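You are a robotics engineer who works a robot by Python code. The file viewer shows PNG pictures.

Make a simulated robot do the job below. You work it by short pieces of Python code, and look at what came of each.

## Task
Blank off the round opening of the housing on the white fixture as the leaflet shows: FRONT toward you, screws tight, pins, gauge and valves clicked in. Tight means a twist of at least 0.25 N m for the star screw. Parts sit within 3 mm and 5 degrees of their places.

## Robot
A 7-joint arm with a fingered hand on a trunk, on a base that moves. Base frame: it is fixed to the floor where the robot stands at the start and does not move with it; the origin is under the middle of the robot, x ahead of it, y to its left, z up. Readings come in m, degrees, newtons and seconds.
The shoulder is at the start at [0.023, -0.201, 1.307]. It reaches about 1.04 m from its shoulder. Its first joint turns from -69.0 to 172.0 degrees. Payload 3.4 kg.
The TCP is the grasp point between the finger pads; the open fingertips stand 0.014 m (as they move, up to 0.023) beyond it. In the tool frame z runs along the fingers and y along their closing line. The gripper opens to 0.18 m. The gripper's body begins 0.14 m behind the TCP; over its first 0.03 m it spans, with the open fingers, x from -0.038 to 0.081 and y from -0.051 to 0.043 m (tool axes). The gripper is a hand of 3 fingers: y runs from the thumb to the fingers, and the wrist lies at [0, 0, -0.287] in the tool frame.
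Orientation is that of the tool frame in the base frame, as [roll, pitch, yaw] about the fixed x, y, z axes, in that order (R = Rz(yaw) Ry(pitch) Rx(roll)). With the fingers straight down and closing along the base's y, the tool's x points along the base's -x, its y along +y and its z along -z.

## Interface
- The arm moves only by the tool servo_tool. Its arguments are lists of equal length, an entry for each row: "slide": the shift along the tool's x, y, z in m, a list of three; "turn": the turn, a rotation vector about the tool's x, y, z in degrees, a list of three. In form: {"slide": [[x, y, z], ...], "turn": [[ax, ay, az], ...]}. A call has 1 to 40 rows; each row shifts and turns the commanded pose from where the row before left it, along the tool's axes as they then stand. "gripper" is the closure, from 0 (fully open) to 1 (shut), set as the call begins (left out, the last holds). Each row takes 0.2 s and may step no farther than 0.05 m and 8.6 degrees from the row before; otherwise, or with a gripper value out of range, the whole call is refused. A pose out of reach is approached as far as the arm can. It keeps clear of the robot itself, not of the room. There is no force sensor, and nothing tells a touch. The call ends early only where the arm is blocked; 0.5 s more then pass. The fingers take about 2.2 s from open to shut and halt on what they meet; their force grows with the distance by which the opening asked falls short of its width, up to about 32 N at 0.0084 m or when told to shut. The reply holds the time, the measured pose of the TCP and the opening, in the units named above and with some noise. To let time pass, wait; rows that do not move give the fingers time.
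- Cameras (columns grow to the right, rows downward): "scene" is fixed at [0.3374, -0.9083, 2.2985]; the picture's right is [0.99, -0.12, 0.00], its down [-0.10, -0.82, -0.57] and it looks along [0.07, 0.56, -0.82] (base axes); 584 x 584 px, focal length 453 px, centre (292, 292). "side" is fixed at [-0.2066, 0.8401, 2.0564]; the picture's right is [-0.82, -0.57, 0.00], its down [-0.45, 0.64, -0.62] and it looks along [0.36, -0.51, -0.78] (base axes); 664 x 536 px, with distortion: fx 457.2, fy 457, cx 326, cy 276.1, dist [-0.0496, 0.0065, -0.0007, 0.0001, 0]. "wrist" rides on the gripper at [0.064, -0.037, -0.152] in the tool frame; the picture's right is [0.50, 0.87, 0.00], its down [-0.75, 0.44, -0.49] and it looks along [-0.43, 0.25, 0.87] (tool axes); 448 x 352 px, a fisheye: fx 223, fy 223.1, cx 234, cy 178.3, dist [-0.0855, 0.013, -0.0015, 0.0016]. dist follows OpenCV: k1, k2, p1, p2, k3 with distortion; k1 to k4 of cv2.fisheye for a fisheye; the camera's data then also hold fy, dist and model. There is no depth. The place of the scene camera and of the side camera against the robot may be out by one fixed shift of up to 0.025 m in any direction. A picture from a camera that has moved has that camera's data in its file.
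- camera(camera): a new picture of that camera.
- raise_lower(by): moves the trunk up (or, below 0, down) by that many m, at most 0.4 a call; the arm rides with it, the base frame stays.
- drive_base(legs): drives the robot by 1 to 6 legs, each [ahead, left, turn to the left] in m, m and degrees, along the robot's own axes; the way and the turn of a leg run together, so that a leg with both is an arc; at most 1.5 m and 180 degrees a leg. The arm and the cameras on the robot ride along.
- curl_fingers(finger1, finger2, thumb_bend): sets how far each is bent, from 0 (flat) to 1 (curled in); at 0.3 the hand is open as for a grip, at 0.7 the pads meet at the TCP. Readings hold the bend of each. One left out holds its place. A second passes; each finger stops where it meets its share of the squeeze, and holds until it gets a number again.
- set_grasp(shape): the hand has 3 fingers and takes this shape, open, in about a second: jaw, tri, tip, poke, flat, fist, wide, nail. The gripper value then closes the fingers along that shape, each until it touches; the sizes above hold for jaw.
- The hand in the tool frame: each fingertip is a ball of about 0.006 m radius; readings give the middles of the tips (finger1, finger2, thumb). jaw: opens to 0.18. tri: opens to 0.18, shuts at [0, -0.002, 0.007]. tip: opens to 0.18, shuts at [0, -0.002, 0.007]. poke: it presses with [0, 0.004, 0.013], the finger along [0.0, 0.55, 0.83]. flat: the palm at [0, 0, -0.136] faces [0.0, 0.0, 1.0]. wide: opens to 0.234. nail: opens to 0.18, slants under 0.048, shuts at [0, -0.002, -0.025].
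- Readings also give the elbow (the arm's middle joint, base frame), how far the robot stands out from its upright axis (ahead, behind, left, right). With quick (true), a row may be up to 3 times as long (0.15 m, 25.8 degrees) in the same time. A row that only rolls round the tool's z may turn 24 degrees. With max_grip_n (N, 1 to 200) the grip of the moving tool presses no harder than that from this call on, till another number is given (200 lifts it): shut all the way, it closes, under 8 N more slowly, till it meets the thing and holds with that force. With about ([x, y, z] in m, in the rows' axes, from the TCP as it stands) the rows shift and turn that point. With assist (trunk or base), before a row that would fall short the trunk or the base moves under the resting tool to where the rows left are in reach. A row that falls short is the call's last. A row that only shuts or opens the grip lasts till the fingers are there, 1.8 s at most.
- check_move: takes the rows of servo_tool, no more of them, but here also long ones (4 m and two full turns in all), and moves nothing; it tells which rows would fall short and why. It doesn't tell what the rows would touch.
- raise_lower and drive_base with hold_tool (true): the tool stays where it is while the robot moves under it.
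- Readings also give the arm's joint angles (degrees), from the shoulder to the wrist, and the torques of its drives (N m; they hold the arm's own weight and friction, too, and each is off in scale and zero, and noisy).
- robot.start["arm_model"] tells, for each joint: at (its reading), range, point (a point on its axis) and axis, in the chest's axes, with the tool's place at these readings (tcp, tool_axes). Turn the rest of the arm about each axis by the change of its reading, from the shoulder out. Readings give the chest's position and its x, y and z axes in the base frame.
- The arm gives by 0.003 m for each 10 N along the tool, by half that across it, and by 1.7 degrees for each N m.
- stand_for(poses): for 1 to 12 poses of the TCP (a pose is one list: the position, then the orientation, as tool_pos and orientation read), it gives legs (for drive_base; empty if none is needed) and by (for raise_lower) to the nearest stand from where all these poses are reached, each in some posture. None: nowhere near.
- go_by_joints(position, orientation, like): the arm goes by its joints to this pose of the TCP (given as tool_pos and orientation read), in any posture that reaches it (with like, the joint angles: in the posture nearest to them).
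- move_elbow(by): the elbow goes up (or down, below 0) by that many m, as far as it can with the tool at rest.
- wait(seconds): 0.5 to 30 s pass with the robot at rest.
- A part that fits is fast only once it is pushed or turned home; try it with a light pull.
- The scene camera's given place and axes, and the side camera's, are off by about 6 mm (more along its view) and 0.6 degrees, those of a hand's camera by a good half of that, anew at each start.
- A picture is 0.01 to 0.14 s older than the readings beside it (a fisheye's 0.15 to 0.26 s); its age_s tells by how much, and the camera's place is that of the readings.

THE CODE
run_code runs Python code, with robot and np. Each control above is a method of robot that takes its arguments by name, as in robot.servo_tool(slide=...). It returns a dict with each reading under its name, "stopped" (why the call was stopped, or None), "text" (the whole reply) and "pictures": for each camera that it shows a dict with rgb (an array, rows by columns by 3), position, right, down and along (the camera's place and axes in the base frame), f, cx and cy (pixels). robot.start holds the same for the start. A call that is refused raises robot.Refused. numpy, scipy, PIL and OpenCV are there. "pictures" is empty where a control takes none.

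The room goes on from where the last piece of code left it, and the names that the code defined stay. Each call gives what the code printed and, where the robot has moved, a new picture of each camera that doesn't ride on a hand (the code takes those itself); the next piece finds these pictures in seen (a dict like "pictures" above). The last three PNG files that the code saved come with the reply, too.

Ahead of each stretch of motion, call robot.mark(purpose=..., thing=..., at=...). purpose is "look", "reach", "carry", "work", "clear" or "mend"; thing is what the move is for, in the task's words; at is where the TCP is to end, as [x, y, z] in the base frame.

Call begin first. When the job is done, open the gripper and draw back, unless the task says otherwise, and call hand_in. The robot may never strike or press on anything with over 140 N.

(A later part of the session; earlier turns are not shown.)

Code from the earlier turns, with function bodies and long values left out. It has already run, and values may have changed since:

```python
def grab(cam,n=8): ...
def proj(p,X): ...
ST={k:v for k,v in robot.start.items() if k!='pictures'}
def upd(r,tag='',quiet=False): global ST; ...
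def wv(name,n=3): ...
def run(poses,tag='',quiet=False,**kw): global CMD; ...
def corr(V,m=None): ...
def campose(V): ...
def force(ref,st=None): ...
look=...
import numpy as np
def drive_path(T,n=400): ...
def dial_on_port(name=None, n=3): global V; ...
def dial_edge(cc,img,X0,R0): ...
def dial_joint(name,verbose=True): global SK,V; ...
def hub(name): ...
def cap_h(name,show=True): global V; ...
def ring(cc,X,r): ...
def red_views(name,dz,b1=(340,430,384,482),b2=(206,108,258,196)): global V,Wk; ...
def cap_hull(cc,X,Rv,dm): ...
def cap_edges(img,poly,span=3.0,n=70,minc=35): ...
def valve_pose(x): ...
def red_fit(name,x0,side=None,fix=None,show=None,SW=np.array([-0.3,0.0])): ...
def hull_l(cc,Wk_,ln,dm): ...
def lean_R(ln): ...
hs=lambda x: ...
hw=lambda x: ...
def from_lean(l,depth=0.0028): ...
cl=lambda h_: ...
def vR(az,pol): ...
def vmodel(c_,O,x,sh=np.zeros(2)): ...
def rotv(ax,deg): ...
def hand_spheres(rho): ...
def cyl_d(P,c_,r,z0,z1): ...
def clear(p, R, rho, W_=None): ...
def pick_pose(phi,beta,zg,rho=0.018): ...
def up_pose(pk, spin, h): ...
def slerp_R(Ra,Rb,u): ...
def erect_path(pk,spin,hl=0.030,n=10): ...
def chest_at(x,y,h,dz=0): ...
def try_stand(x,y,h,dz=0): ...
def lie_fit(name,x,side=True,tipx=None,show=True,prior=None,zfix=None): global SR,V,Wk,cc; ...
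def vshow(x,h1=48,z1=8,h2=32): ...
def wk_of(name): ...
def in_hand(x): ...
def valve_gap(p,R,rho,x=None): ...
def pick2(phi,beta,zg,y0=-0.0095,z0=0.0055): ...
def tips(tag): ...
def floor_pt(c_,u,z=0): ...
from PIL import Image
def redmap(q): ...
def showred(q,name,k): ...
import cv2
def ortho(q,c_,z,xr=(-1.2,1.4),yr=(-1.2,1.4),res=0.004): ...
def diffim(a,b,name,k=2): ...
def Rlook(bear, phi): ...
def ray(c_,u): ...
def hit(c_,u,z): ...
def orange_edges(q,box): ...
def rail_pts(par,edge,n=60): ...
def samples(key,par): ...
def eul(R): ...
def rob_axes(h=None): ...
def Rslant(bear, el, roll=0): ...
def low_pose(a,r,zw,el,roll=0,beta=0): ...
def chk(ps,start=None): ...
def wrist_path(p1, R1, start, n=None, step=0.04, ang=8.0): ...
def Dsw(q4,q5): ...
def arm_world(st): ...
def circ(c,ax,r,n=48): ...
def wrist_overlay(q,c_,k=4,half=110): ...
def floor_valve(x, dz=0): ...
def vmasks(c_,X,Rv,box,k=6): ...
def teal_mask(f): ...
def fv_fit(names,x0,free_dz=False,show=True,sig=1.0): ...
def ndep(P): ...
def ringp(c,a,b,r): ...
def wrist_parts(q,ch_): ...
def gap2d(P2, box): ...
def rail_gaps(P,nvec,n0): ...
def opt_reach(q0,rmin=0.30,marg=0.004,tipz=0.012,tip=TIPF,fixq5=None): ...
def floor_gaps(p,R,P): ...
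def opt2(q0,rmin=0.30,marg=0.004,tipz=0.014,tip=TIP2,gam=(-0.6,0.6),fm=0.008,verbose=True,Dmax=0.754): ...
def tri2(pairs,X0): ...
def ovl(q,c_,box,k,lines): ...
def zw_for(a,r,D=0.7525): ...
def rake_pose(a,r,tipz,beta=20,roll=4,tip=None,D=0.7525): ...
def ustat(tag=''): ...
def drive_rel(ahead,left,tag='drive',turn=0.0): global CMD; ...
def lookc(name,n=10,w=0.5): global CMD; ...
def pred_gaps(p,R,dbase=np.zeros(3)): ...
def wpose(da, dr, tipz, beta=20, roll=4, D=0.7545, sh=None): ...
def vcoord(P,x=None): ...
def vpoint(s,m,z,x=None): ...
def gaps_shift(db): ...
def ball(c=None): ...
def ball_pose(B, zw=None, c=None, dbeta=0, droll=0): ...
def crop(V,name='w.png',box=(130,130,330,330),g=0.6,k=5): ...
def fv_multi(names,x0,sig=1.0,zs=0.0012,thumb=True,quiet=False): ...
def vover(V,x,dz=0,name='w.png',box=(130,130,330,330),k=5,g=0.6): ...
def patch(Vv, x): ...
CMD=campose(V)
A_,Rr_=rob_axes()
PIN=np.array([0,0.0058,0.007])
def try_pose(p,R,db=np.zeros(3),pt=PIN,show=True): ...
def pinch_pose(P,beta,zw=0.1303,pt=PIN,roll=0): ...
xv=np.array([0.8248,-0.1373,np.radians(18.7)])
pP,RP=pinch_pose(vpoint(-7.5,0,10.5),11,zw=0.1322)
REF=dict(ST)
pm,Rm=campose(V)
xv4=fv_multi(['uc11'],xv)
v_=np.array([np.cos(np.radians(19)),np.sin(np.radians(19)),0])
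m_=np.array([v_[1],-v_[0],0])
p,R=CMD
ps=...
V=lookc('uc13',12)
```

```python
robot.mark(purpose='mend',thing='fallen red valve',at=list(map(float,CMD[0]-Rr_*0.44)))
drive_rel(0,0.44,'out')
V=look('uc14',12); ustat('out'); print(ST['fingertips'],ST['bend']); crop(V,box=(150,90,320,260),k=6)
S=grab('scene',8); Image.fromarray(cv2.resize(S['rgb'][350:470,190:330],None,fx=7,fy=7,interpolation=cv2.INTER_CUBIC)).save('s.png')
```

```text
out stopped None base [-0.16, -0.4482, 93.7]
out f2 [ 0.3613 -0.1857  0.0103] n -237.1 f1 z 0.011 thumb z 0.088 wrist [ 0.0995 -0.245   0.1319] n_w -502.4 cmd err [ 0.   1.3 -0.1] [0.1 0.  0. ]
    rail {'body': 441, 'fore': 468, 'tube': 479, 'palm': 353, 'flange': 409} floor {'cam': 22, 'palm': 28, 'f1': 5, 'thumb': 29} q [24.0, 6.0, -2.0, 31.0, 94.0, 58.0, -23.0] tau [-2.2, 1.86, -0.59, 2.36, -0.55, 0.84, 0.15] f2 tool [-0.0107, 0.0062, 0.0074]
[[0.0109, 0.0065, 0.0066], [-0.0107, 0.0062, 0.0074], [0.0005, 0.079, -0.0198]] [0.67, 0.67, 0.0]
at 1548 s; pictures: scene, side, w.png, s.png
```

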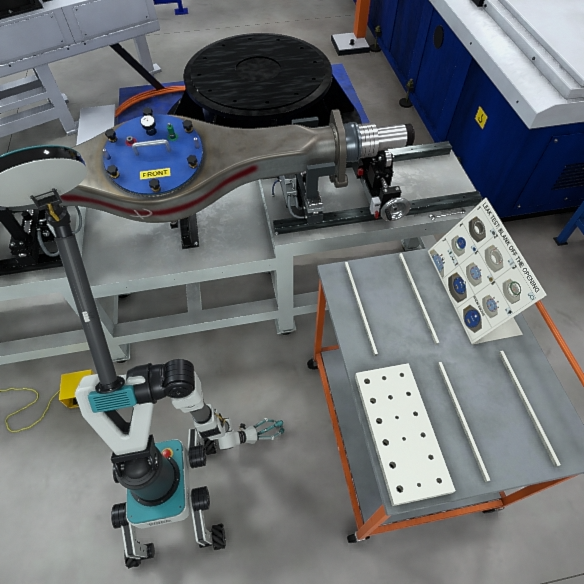

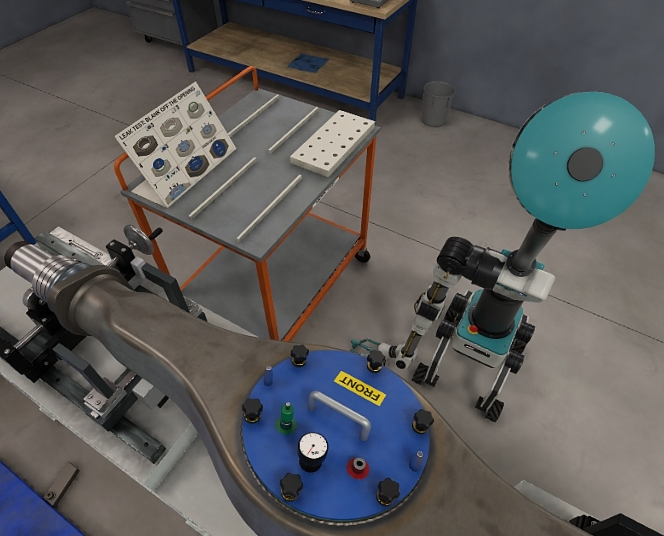

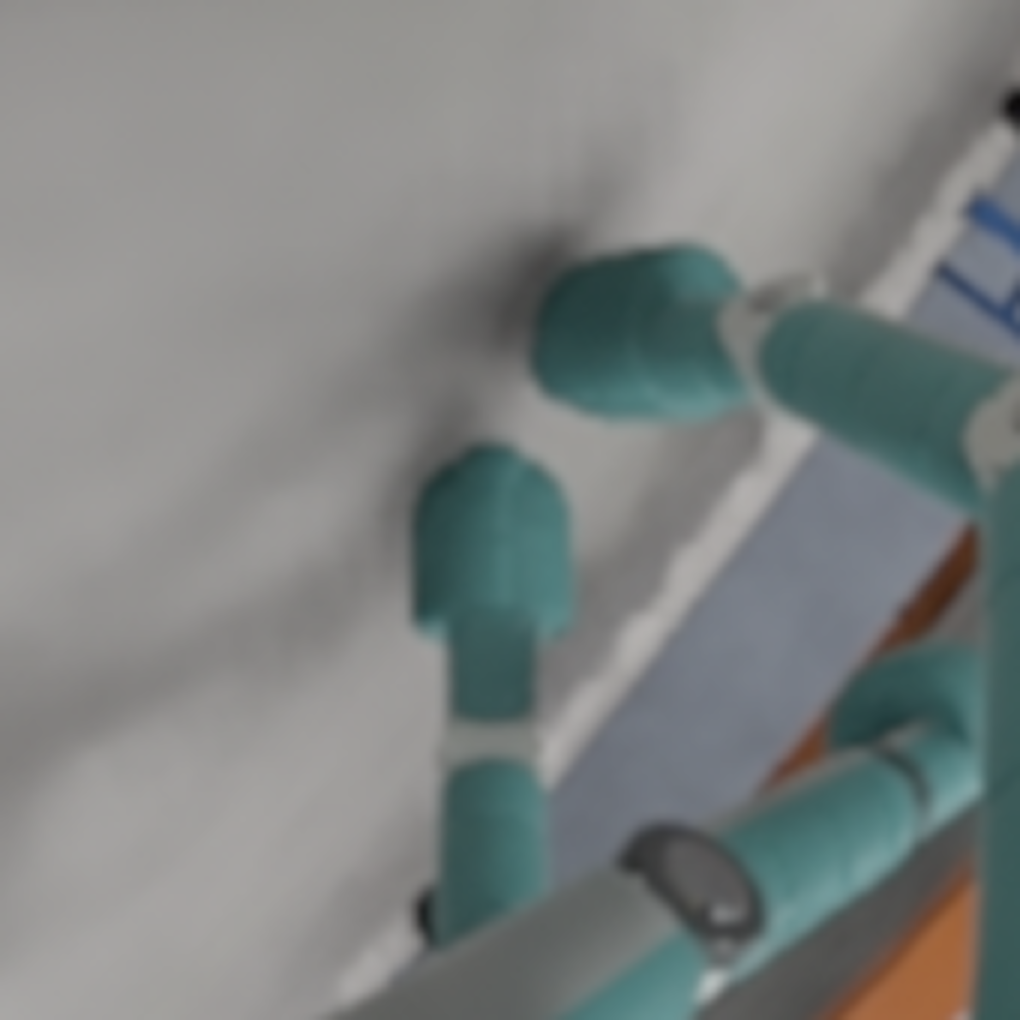

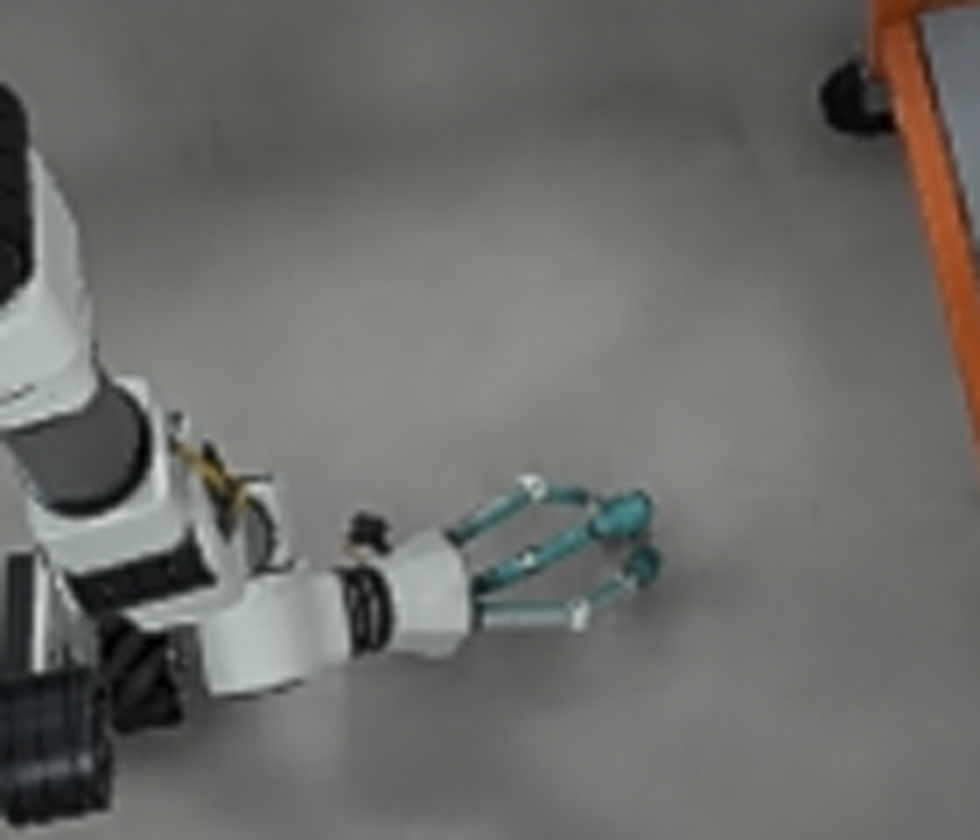

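```python
V=wv('uc14',16); showred(V,'w.png',3); S=grab('scene',8); showred(S,'s.png',2)
print(proj(corr(V),np.array([[0.80,-0.14,0.01],[0.7,-0.147,0.01],[0.6,-0.155,0.01]]))*3)
```

```text
[[835.0181 462.0329]
 [826.2954 462.0237]
 [812.5304 463.2925]]
at 1548 s; pictures: w.png, s.png
```

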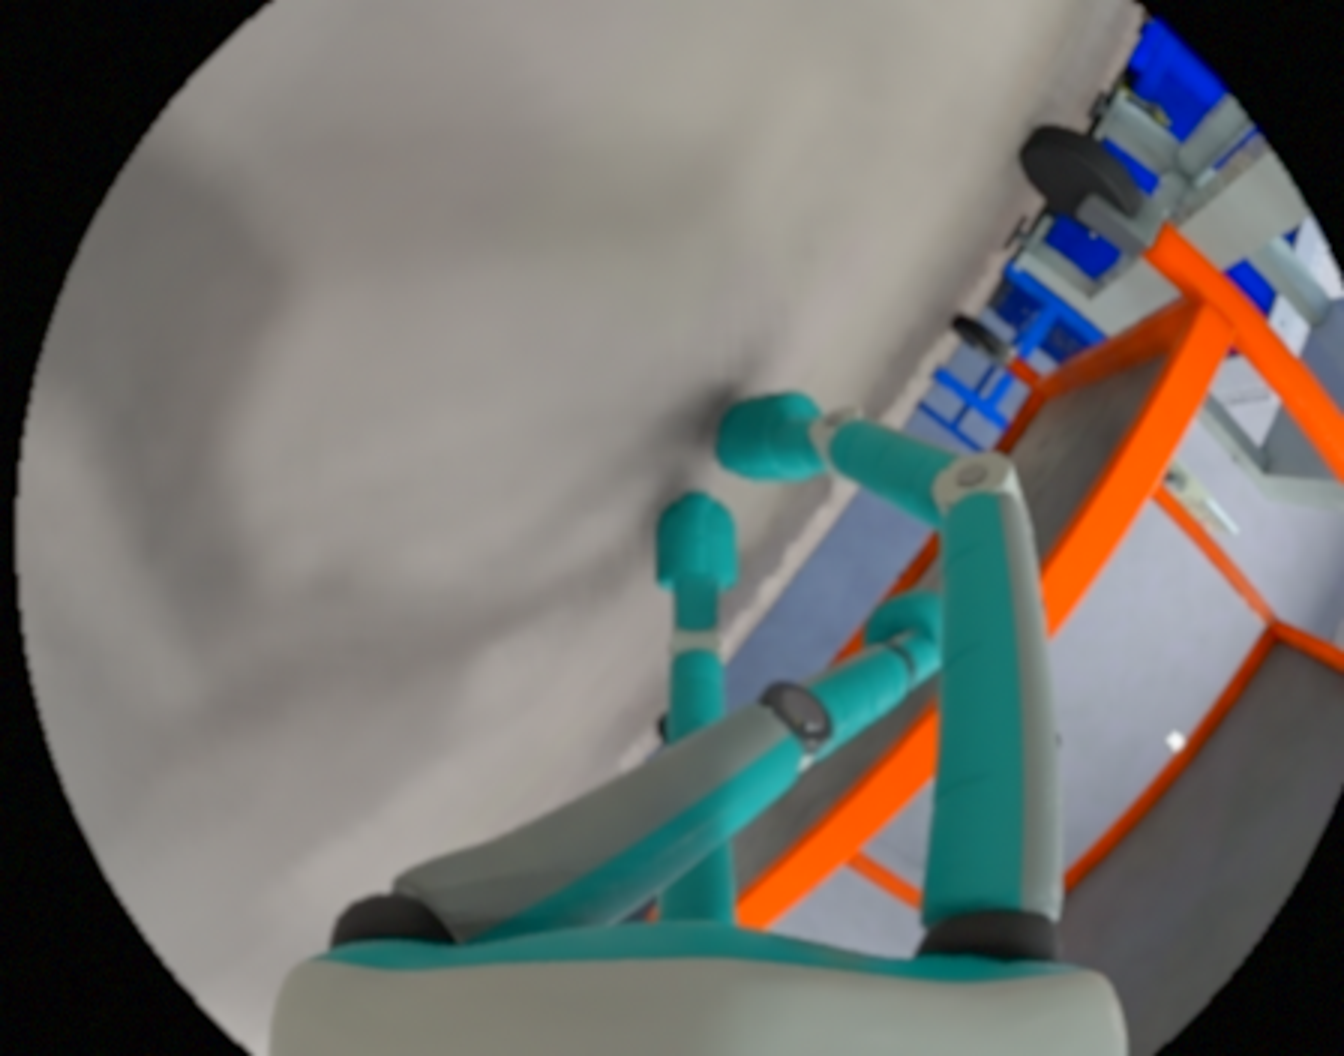

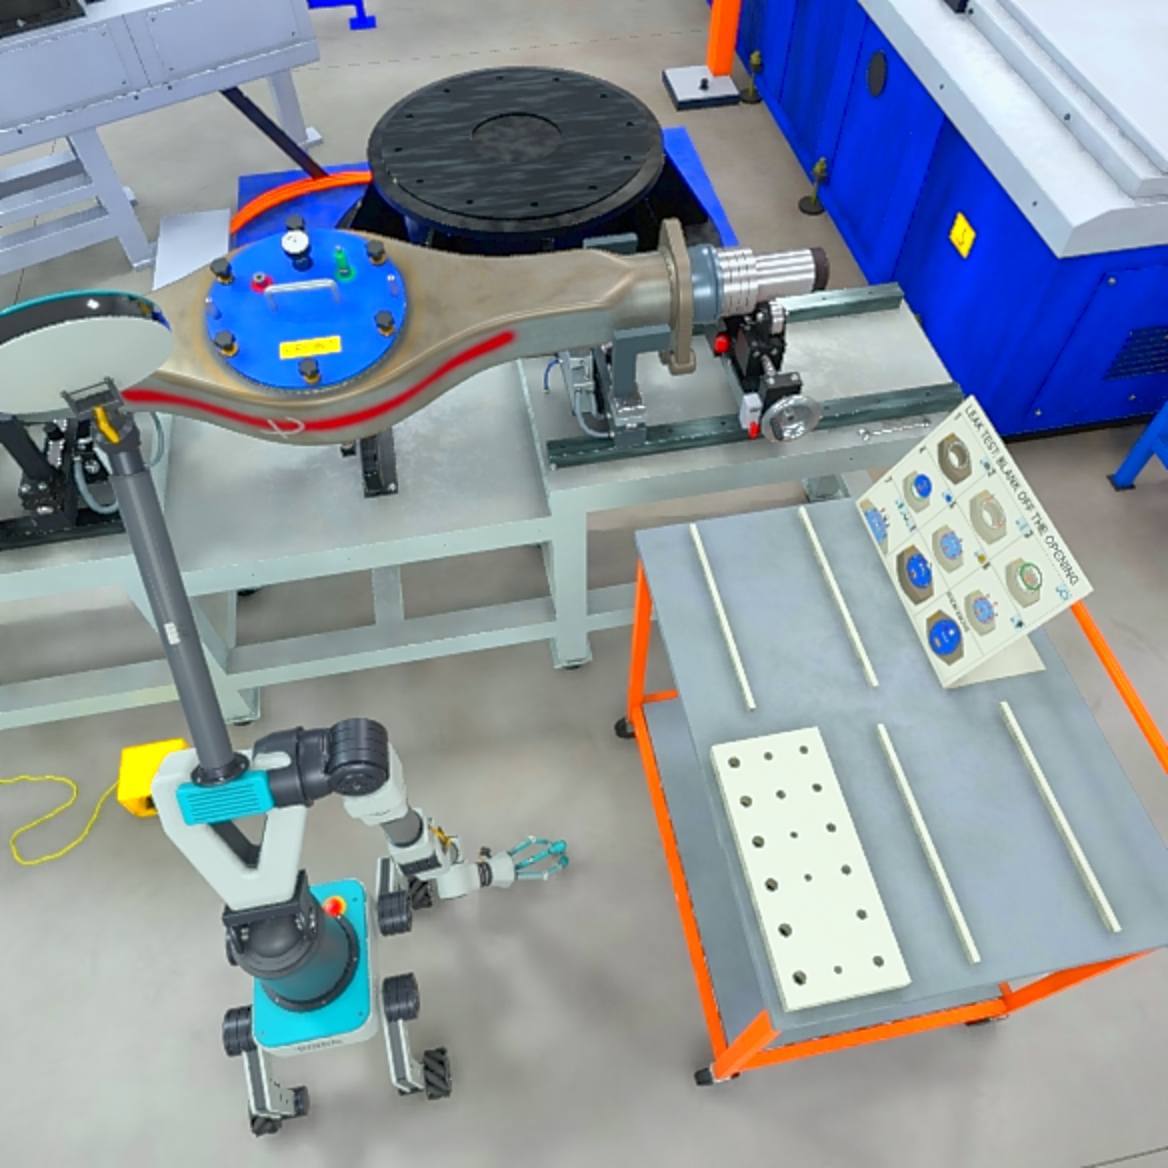

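```python
p,R=CMD; w=p-R[:,2]*0.287; R1=rotv(np.cross([0,0,1.],R[:,2]),-2.0)@R
robot.mark(purpose='mend',thing='fallen red valve',at=list(map(float,w+R1[:,2]*0.287)))
run([(w+R1[:,2]*0.287,R1)],'tips up',quiet=True,max_grip_n=200)
upd(robot.curl_fingers(finger1=0.48,finger2=0.48),'open',True); print(ST['fingertips'],ST['bend'])
V=look('uc15',16); print(ST['fingertips'],ST['bend']); showred(V,'w.png',3)
print(proj(corr(V),np.array([[0.80,-0.14,0.01],[0.7,-0.147,0.01],[0.6,-0.155,0.01]]))*3)
```

```text
[[0.0477, 0.0286, 0.0071], [-0.0485, 0.0284, 0.0068], [0.0005, 0.079, -0.0198]] [0.48, 0.48, 0.0]
[[0.0491, 0.0289, 0.0068], [-0.0485, 0.0284, 0.0068], [0.0005, 0.079, -0.0198]] [0.48, 0.48, 0.0]
[[818.4224 446.8046]
 [809.3758 446.4013]
 [795.13   447.1055]]
at 1550 s; pictures: scene, side, w.png
```

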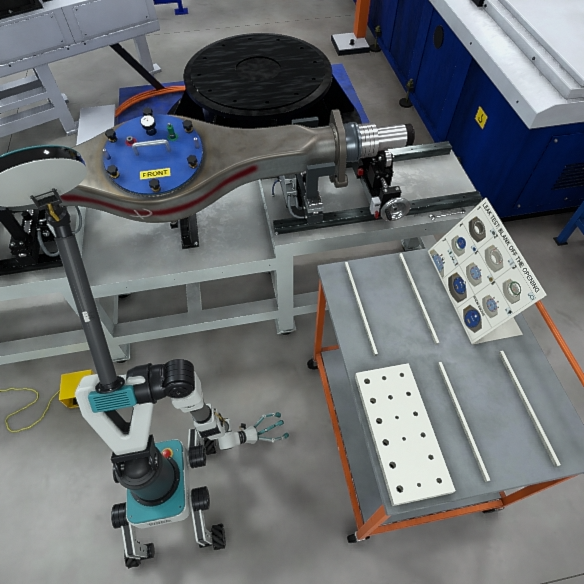

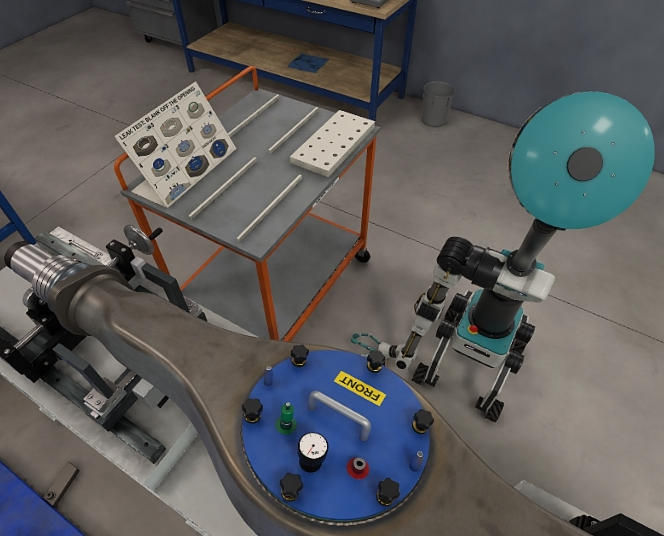

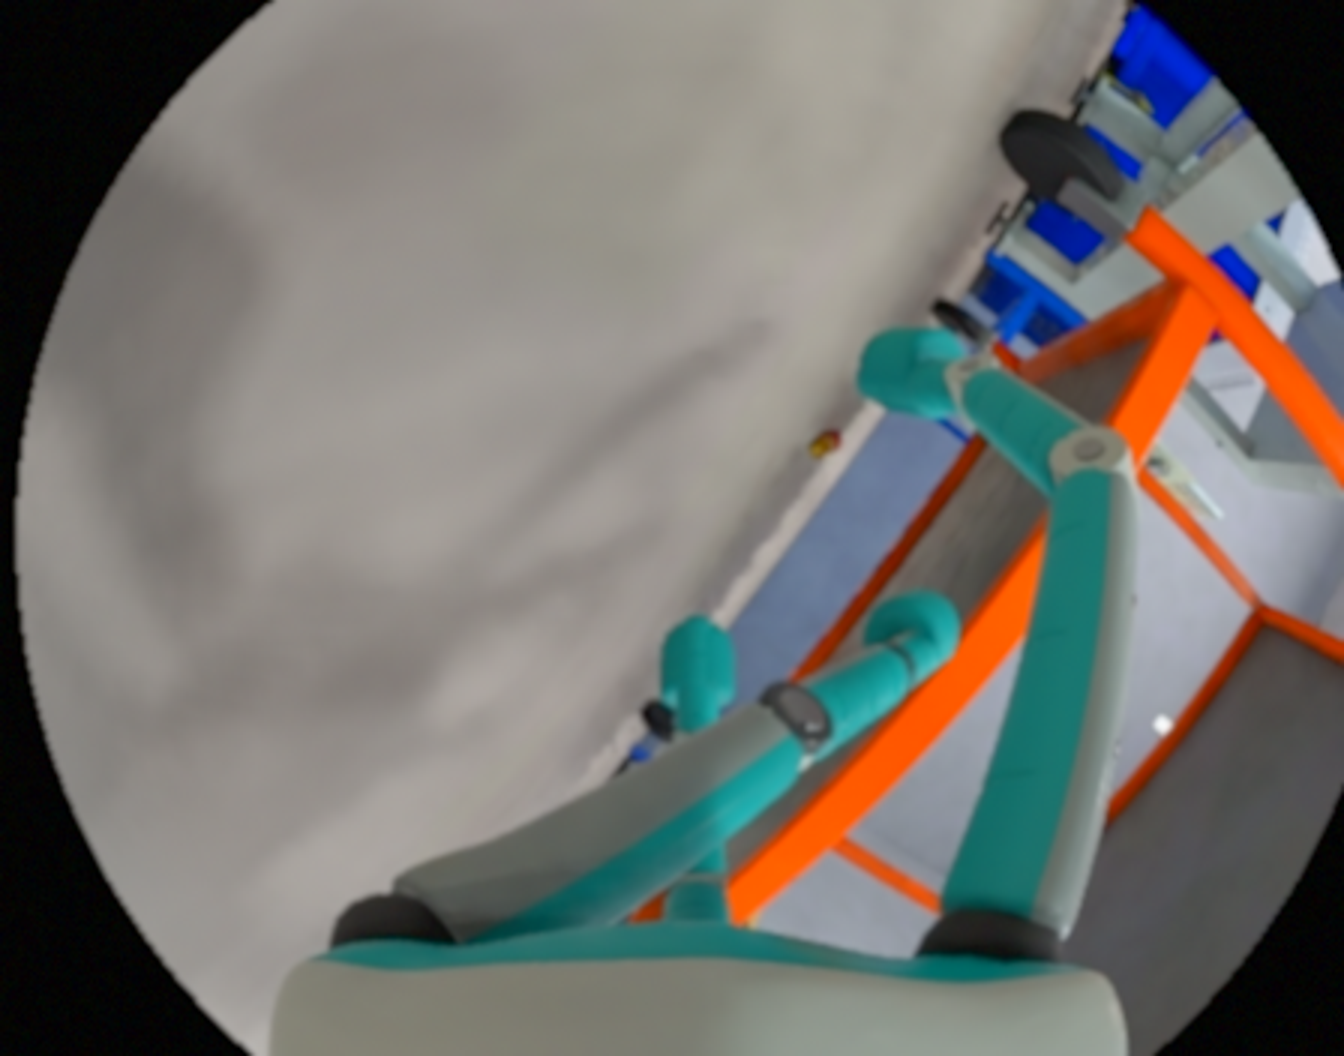

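```python
for x0 in (0.76,0.80,0.84):
    xv5=fv_multi(['uc15'],np.array([x0,-0.137,np.radians(22)]))
vover(V,xv5,xv5[3],box=(250,125,300,175),k=16)
```

```text
['uc15'] shoulder [ 0.8063 -0.1395  0.0093] az 16.7 dz [-0.3] n: tip,hex,cap [197.4, 214.0, 252.0] cost 1.08
['uc15'] shoulder [ 0.8088 -0.1395  0.0093] az 16.8 dz [-0.4] n: tip,hex,cap [199.9, 216.4, 254.4] cost 1.04
['uc15'] shoulder [ 0.8108 -0.1395  0.0093] az 17.0 dz [-0.5] n: tip,hex,cap [201.9, 218.5, 256.4] cost 1.29
at 1550 s; pictures: w.png
```

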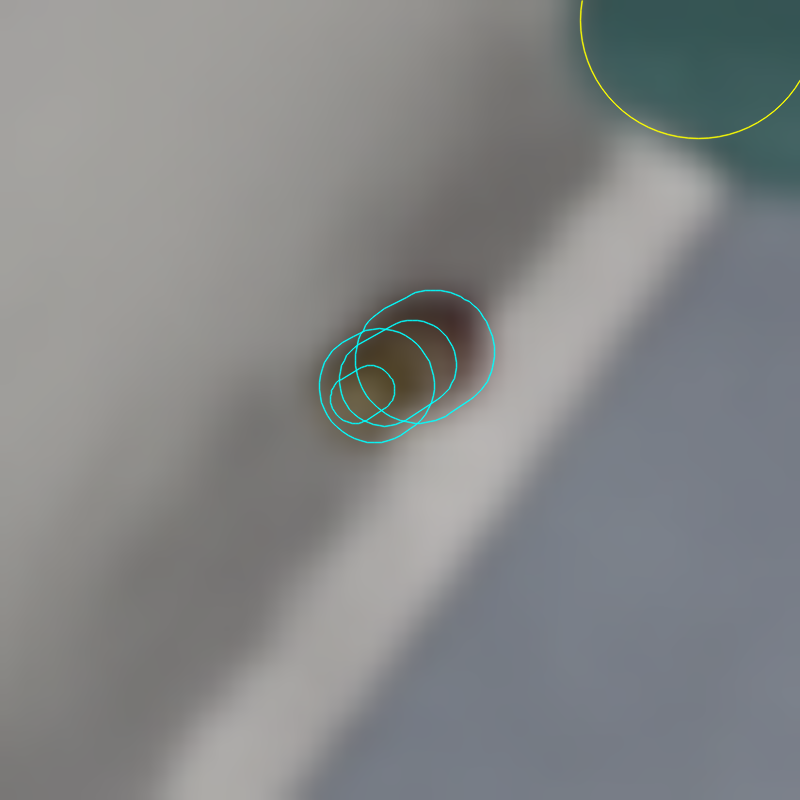

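```python
xv=np.array([0.8065,-0.1400,np.radians(18)]); A_,Rr_=rob_axes()
PIN2=np.array([0,0.008,0.007])
pm,Rm=campose(V); wm=pm-Rm[:,2]*0.287; pp,RR,pts,axs=arm_world(ST); SH=pts[1]+(wm-(pp-RR[:,2]*0.287)); print('da,dr',(wm-SH)@A_,(wm-SH)@Rr_,wm)
pP,RP=pinch_pose(vpoint(14,0,12),11,zw=0.1312,pt=PIN2); wP=pP-RP[:,2]*0.287
db=wP-Rr_*0.018-wm; db[2]=0; print(db@A_,db@Rr_); try_pose(pP,RP,db,PIN2)
robot.mark(purpose='mend',thing='fallen red valve',at=list(map(float,pm+db)))
drive_rel(db@A_,-db@Rr_,'in again')
V=look('uc16',16); ustat('in'); pm,Rm=campose(V)
xv6=fv_multi(['uc16'],xv); xv7=fv_multi(['uc15','uc16'],xv6); print(vcoord(pm+Rm@PIN2,xv6)); vover(V,xv6,xv6[3],box=(150,90,320,260),k=6)
```

```text
da,dr -0.006144565752074746 0.07594101952453236 [ 0.0982 -0.2473  0.1314]
0.013561012030227726 0.44540627062094706
pt [ 0.8198 -0.1357  0.012 ] n 223.8 D 0.7544 e 0.0 [ 24.   8.  -1.  29.  95.  56. -22.] {'body': 6, 'fore': 6, 'tube': 21, 'palm': 35, 'flange': 31} {'cam': 21, 'palm': 27, 'f1': 5, 'thumb': 28}
in again stopped None base [0.2796, -0.4035, 94.0]
in f2 [ 0.824  -0.1776  0.04  ] n 225.0 f1 z 0.04 thumb z 0.097 wrist [ 0.5408 -0.2033  0.1326] n_w -59.4 cmd err [-0.  -1.5  1.8] [ 0.1  0.  -0. ]
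    rail {'body': 17, 'fore': 26, 'tube': 39, 'palm': 31, 'flange': 27} floor {'cam': 25, 'palm': 32, 'f1': 14, 'thumb': 33} q [24.0, 6.0, -2.0, 30.0, 93.0, 60.0, -22.0] tau [-1.2, 2.14, -0.94, 1.74, -0.62, 0.77, 0.24] f2 tool [-0.0485, 0.0284, 0.0068]
['uc16'] shoulder [ 0.8006 -0.1384  0.0093] az 19.3 dz [-0.3] n: tip,hex,cap [191.9, 208.3, 245.9] cost 1.56
['uc15', 'uc16'] shoulder [ 0.8021 -0.1387  0.0093] az 19.5 dz [ 0.1 -0.5] n: tip,hex,cap [193.4, 209.8, 247.3] cost 2.52
[ 5.3 -5.6 19.5]
at 1557 s; pictures: scene, side, w.png
```

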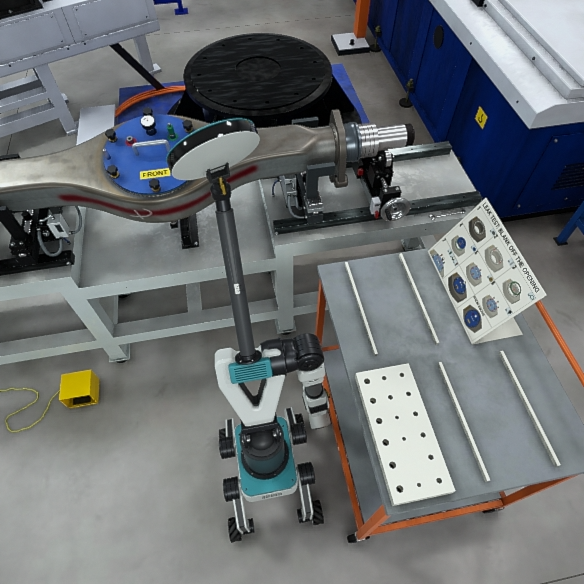

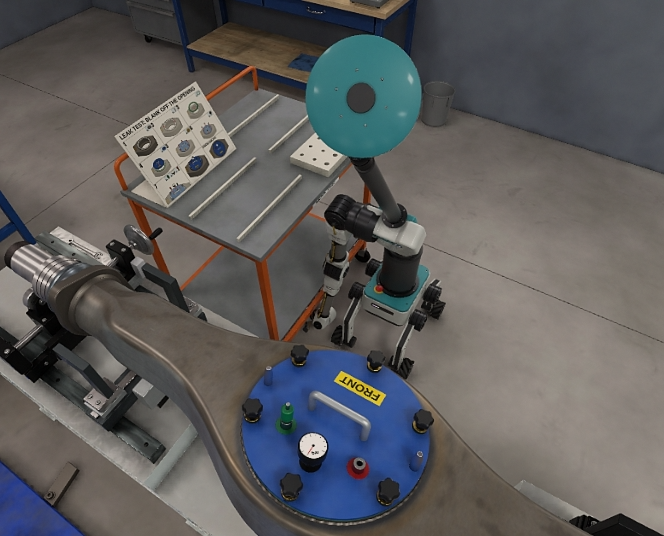

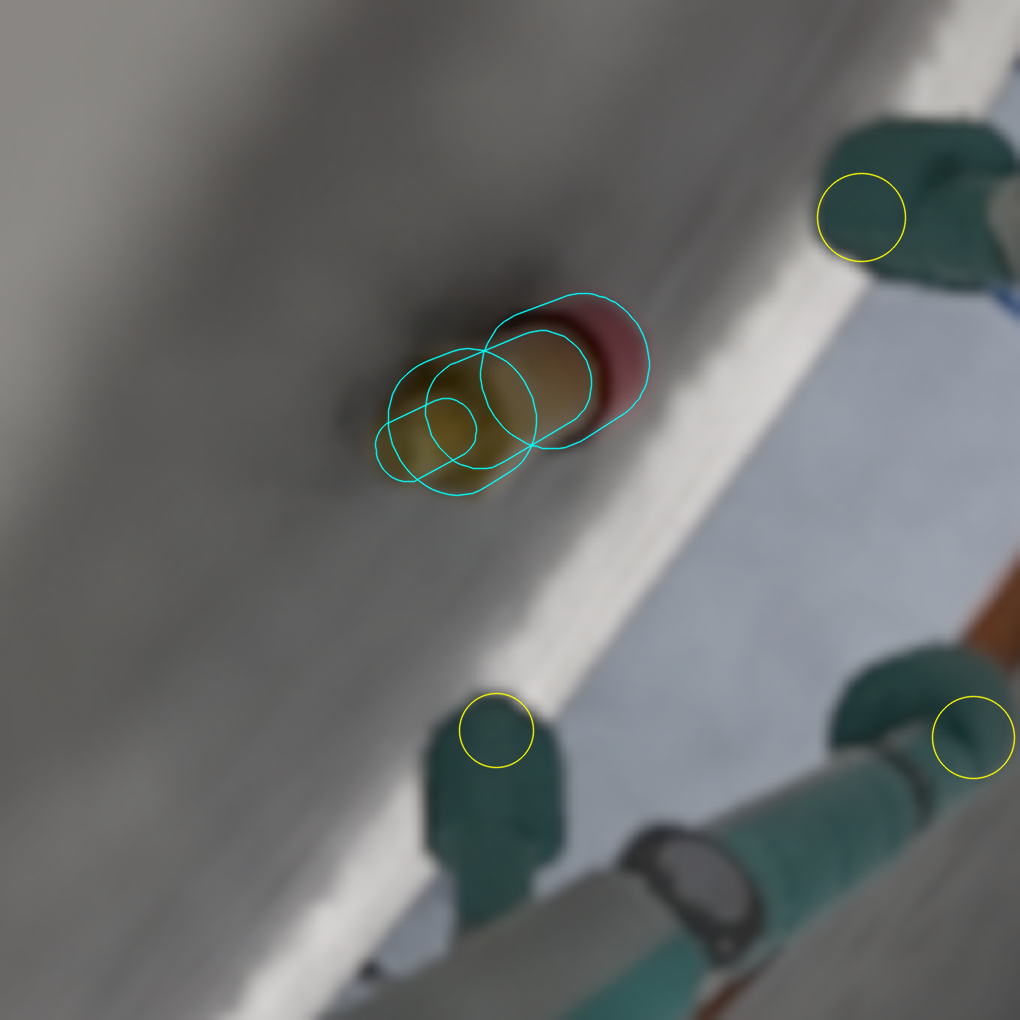

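```python
xv=np.array([0.801,-0.1385,np.radians(19.4)])
pP,RP=pinch_pose(vpoint(16,0,11.5),12,zw=0.1316,pt=PIN2); try_pose(pP,RP,np.zeros(3),PIN2)
ps=wrist_path(pP,RP,CMD,step=0.008,ang=2); print(len(ps),chk(ps))
robot.mark(purpose='mend',thing='fallen red valve',at=list(map(float,pP)))
REF=dict(ST); run(ps,'to pinch',quiet=True,max_grip_n=15)
V=lookc('uc17',12); ustat('at'); pm,Rm=campose(V); xv6=fv_multi(['uc17'],xv); vc=vcoord(pm+Rm@PIN2,xv6); print('F',force(REF)[:3],vc,vcoord(pm+Rm@PIN2))
if abs(vc[1])<3 and 11<vc[0]<24 and 9<vc[2]<14.5:
    upd(robot.curl_fingers(finger1=0.70,finger2=0.70),'pinch',True); print(ST['fingertips'],ST['bend'])
    for k in range(8):
        t0=np.array(ST['fingertips']); upd(robot.wait(seconds=0.5),'wait',True); print(ST['time_s'],ST['fingertips'][:2],ST['bend'])
        if np.abs(np.array(ST['fingertips'])-t0).max()<0.0012: break
    V=wv('uc18',12); print('F',force(REF)[:3])
vover(V,xv6,xv6[3],box=(150,90,320,260),k=6)
```

```text
pt [ 0.8161 -0.1332  0.0115] n 220.3 D 0.7534 e 0.0 [ 24.   8.  -2.  29.  94.  56. -21.] {'body': 8, 'fore': 10, 'tube': 24, 'palm': 35, 'flange': 30} {'cam': 21, 'palm': 27, 'f1': 4, 'thumb': 28}
2 every row is in reach
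at f2 [ 0.8402 -0.18    0.0298] n 241.0 f1 z 0.03 thumb z 0.087 wrist [ 0.5604 -0.2101  0.131 ] n_w -40.3 cmd err [ 2.4 -2.6 -0.3] [-0.1 -0.1  0.1]
    rail {'body': 9, 'fore': 11, 'tube': 24, 'palm': 35, 'flange': 31} floor {'cam': 20, 'palm': 27, 'f1': 4, 'thumb': 28} q [27.0, 8.0, -4.0, 22.0, 91.0, 57.0, -16.0] tau [-0.83, 2.36, -1.09, 1.28, -0.52, 0.75, 0.18] f2 tool [-0.0485, 0.0284, 0.0068]
['uc17'] shoulder [ 0.8026 -0.1399  0.0093] az 19.3 dz [0.7] n: tip,hex,cap [193.8, 210.2, 247.7] cost 1.47
F [-0.39 -0.1   0.74] [15.3  1.2 11.4] [16.3  3.1 11.4]
[[0.0172, 0.0104, 0.0091], [-0.0163, 0.0089, 0.0084], [0.0005, 0.079, -0.0198]] [0.64, 0.64, 0.0]
1560.5 [[0.0135, 0.0059, 0.0099], [-0.0126, 0.0062, 0.0092]] [0.66, 0.66, 0.0]
1561.0 [[0.0135, 0.0059, 0.0099], [-0.0126, 0.0062, 0.0092]] [0.66, 0.66, 0.0]
F [-0.79  0.86  2.78]
at 1561 s; pictures: scene, side, w.png
```

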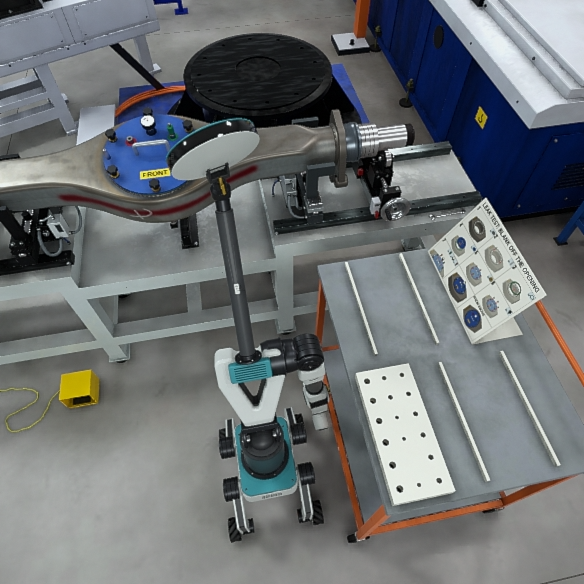

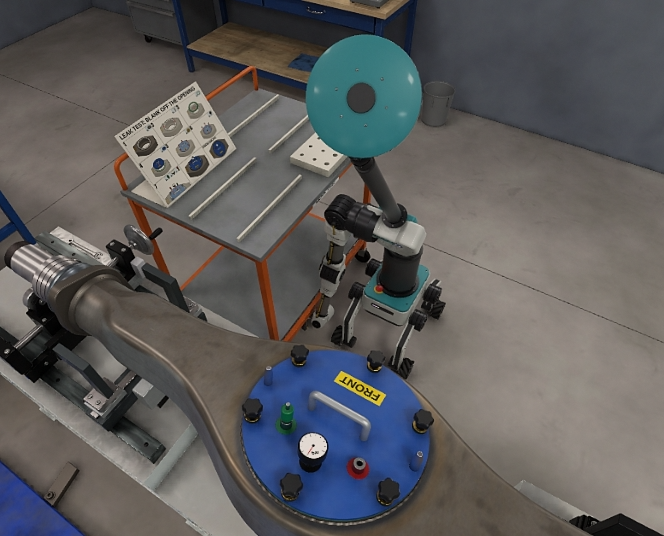

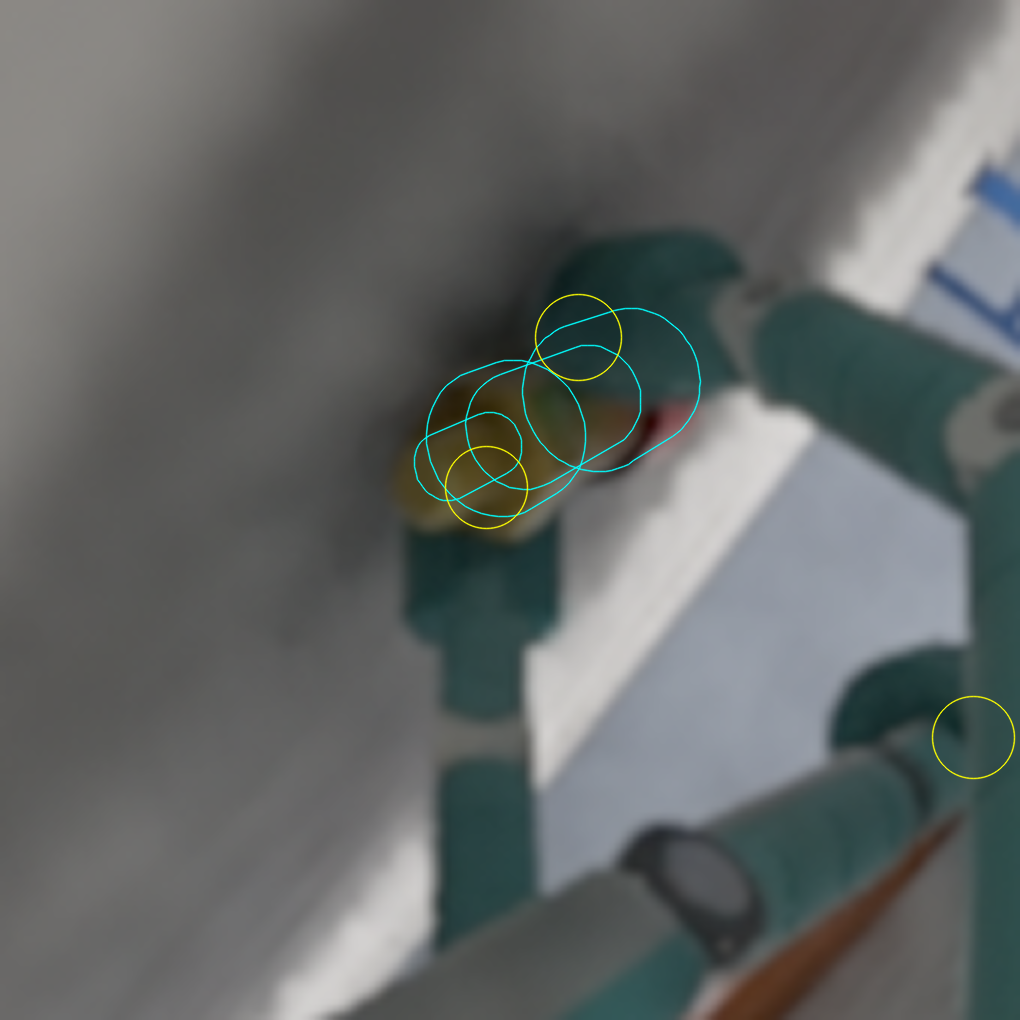

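```python
p,R=CMD; w=p-R[:,2]*0.287; ax=np.cross([0,0,1.],R[:,2]); ps=[]
for d,a in ((0.001,0.25),(0.003,0.5),(0.006,0.75),(0.010,0.8),(0.015,0.8),(0.018,0.8)):
    R1=rotv(ax,-a)@R; ps.append((w-Rr_*d+R1[:,2]*0.287,R1))
robot.mark(purpose='mend',thing='fallen red valve',at=list(map(float,ps[-1][0]-Rr_*0.44)))
run(ps,'draw',quiet=True); V=lookc('uc19',8); print('F',force(REF)[:3],ST['fingertips'],ST['bend']); crop(V,'a.png',box=(150,90,320,260),k=5)
sep=ST['fingertips'][0][0]-ST['fingertips'][1][0]
if 0.023<sep<0.031:
    drive_rel(0,0.12,'out'); V=look('uc20',8); ustat('out'); print(ST['fingertips'],ST['bend']); crop(V,'b.png',box=(150,90,320,260),k=5)
```

```text
F [-0.18  0.21 -0.53] [[0.013, 0.0051, 0.0103], [-0.0129, 0.0051, 0.0082], [0.0005, 0.079, -0.0198]] [0.66, 0.66, 0.0]
out stopped None base [0.1591, -0.4115, 93.8]
out f2 [ 0.6841 -0.1562  0.0122] n 86.9 f1 z 0.011 thumb z 0.091 wrist [ 0.4214 -0.2186  0.1323] n_w -179.5 cmd err [-0.6 -0.4  1. ] [0.1 0.  0.1]
    rail {'body': 118, 'fore': 147, 'tube': 159, 'palm': 65, 'flange': 98} floor {'cam': 23, 'palm': 29, 'f1': 8, 'thumb': 30} q [24.0, 6.0, -2.0, 30.0, 92.0, 58.0, -21.0] tau [-1.92, 2.15, -0.69, 2.09, -0.64, 0.92, 0.21] f2 tool [-0.0129, 0.0051, 0.0082]
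[[0.013, 0.0051, 0.0103], [-0.0129, 0.0051, 0.0082], [0.0005, 0.079, -0.0198]] [0.66, 0.66, 0.0]
at 1565 s; pictures: scene, side, a.png, b.png
```

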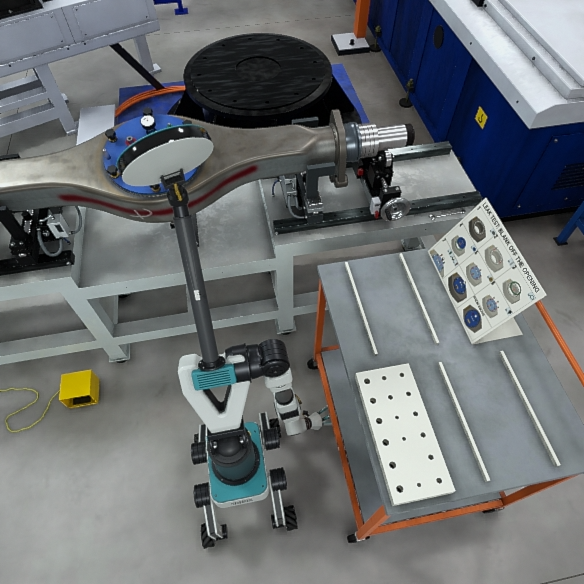

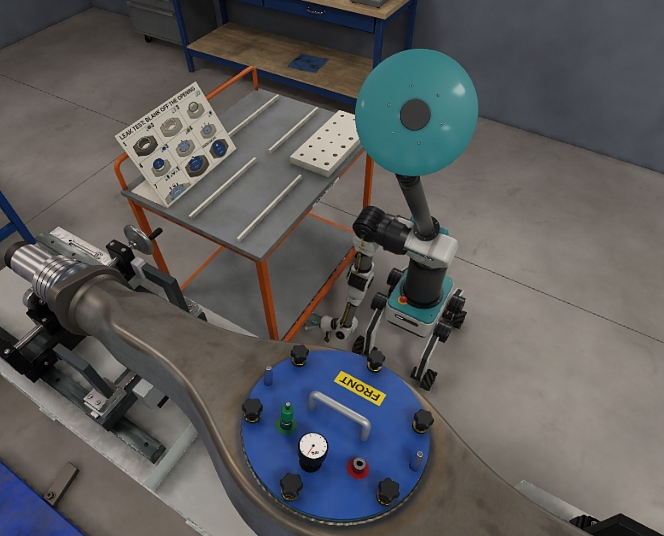

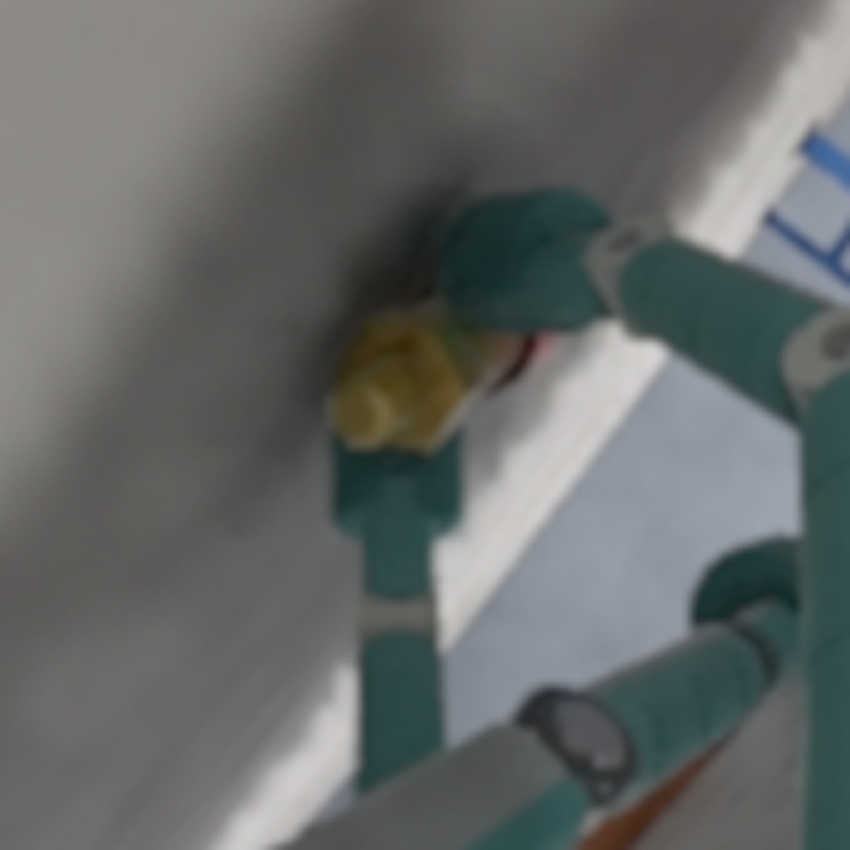

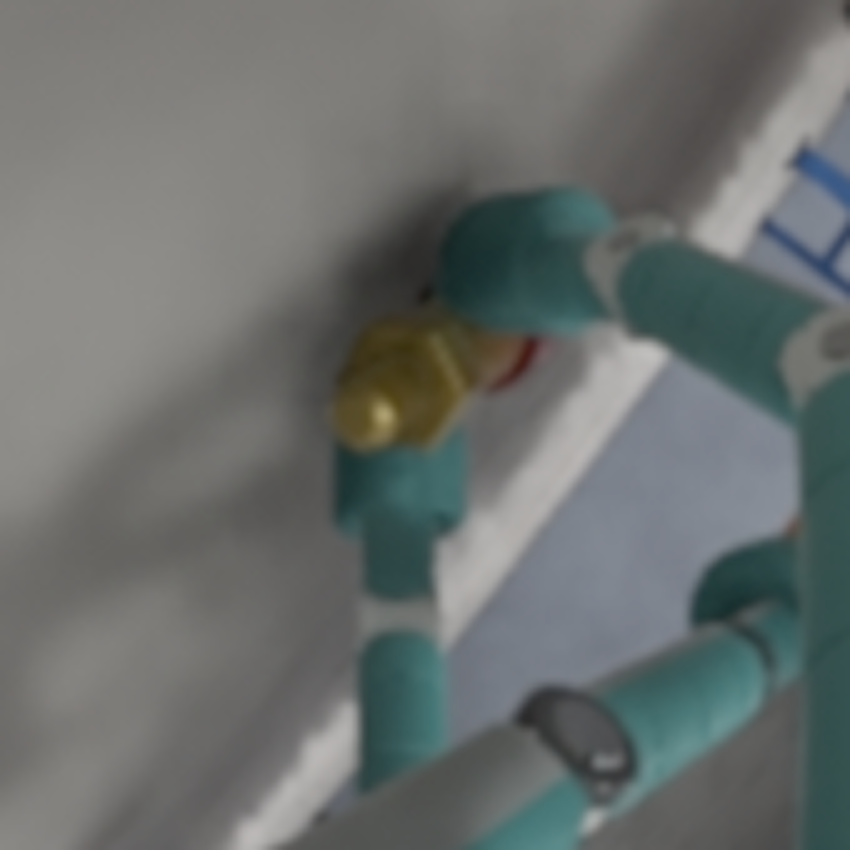

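```python
robot.mark(purpose='mend',thing='fallen red valve',at=list(map(float,CMD[0]-Rr_*0.40)))
drive_rel(0,0.40,'out'); V=look('uc21',8); ustat('out'); print(ST['fingertips'],ST['bend']); crop(V,'b.png',box=(150,90,320,260),k=5)
S=grab('scene',8); Image.fromarray(cv2.resize(S['rgb'][380:470,180:300],None,fx=8,fy=8,interpolation=cv2.INTER_CUBIC)).save('s.png')
```

```text
out stopped None base [-0.2351, -0.4365, 94.0]
out f2 [ 0.2877 -0.188   0.0127] n -310.7 f1 z 0.012 thumb z 0.091 wrist [ 0.0249 -0.2499  0.1328] n_w -577.3 cmd err [ 0.7 -0.2  2.2] [0.  0.  0.1]
    rail {'body': 516, 'fore': 544, 'tube': 556, 'palm': 426, 'flange': 484} floor {'cam': 23, 'palm': 30, 'f1': 8, 'thumb': 31} q [23.0, 6.0, -2.0, 30.0, 92.0, 58.0, -21.0] tau [-2.38, 1.97, -0.82, 2.35, -0.67, 0.98, 0.18] f2 tool [-0.0129, 0.0051, 0.0082]
[[0.013, 0.0051, 0.0103], [-0.0129, 0.0051, 0.0082], [0.0005, 0.079, -0.0198]] [0.66, 0.66, 0.0]
at 1569 s; pictures: scene, side, b.png, s.png
```

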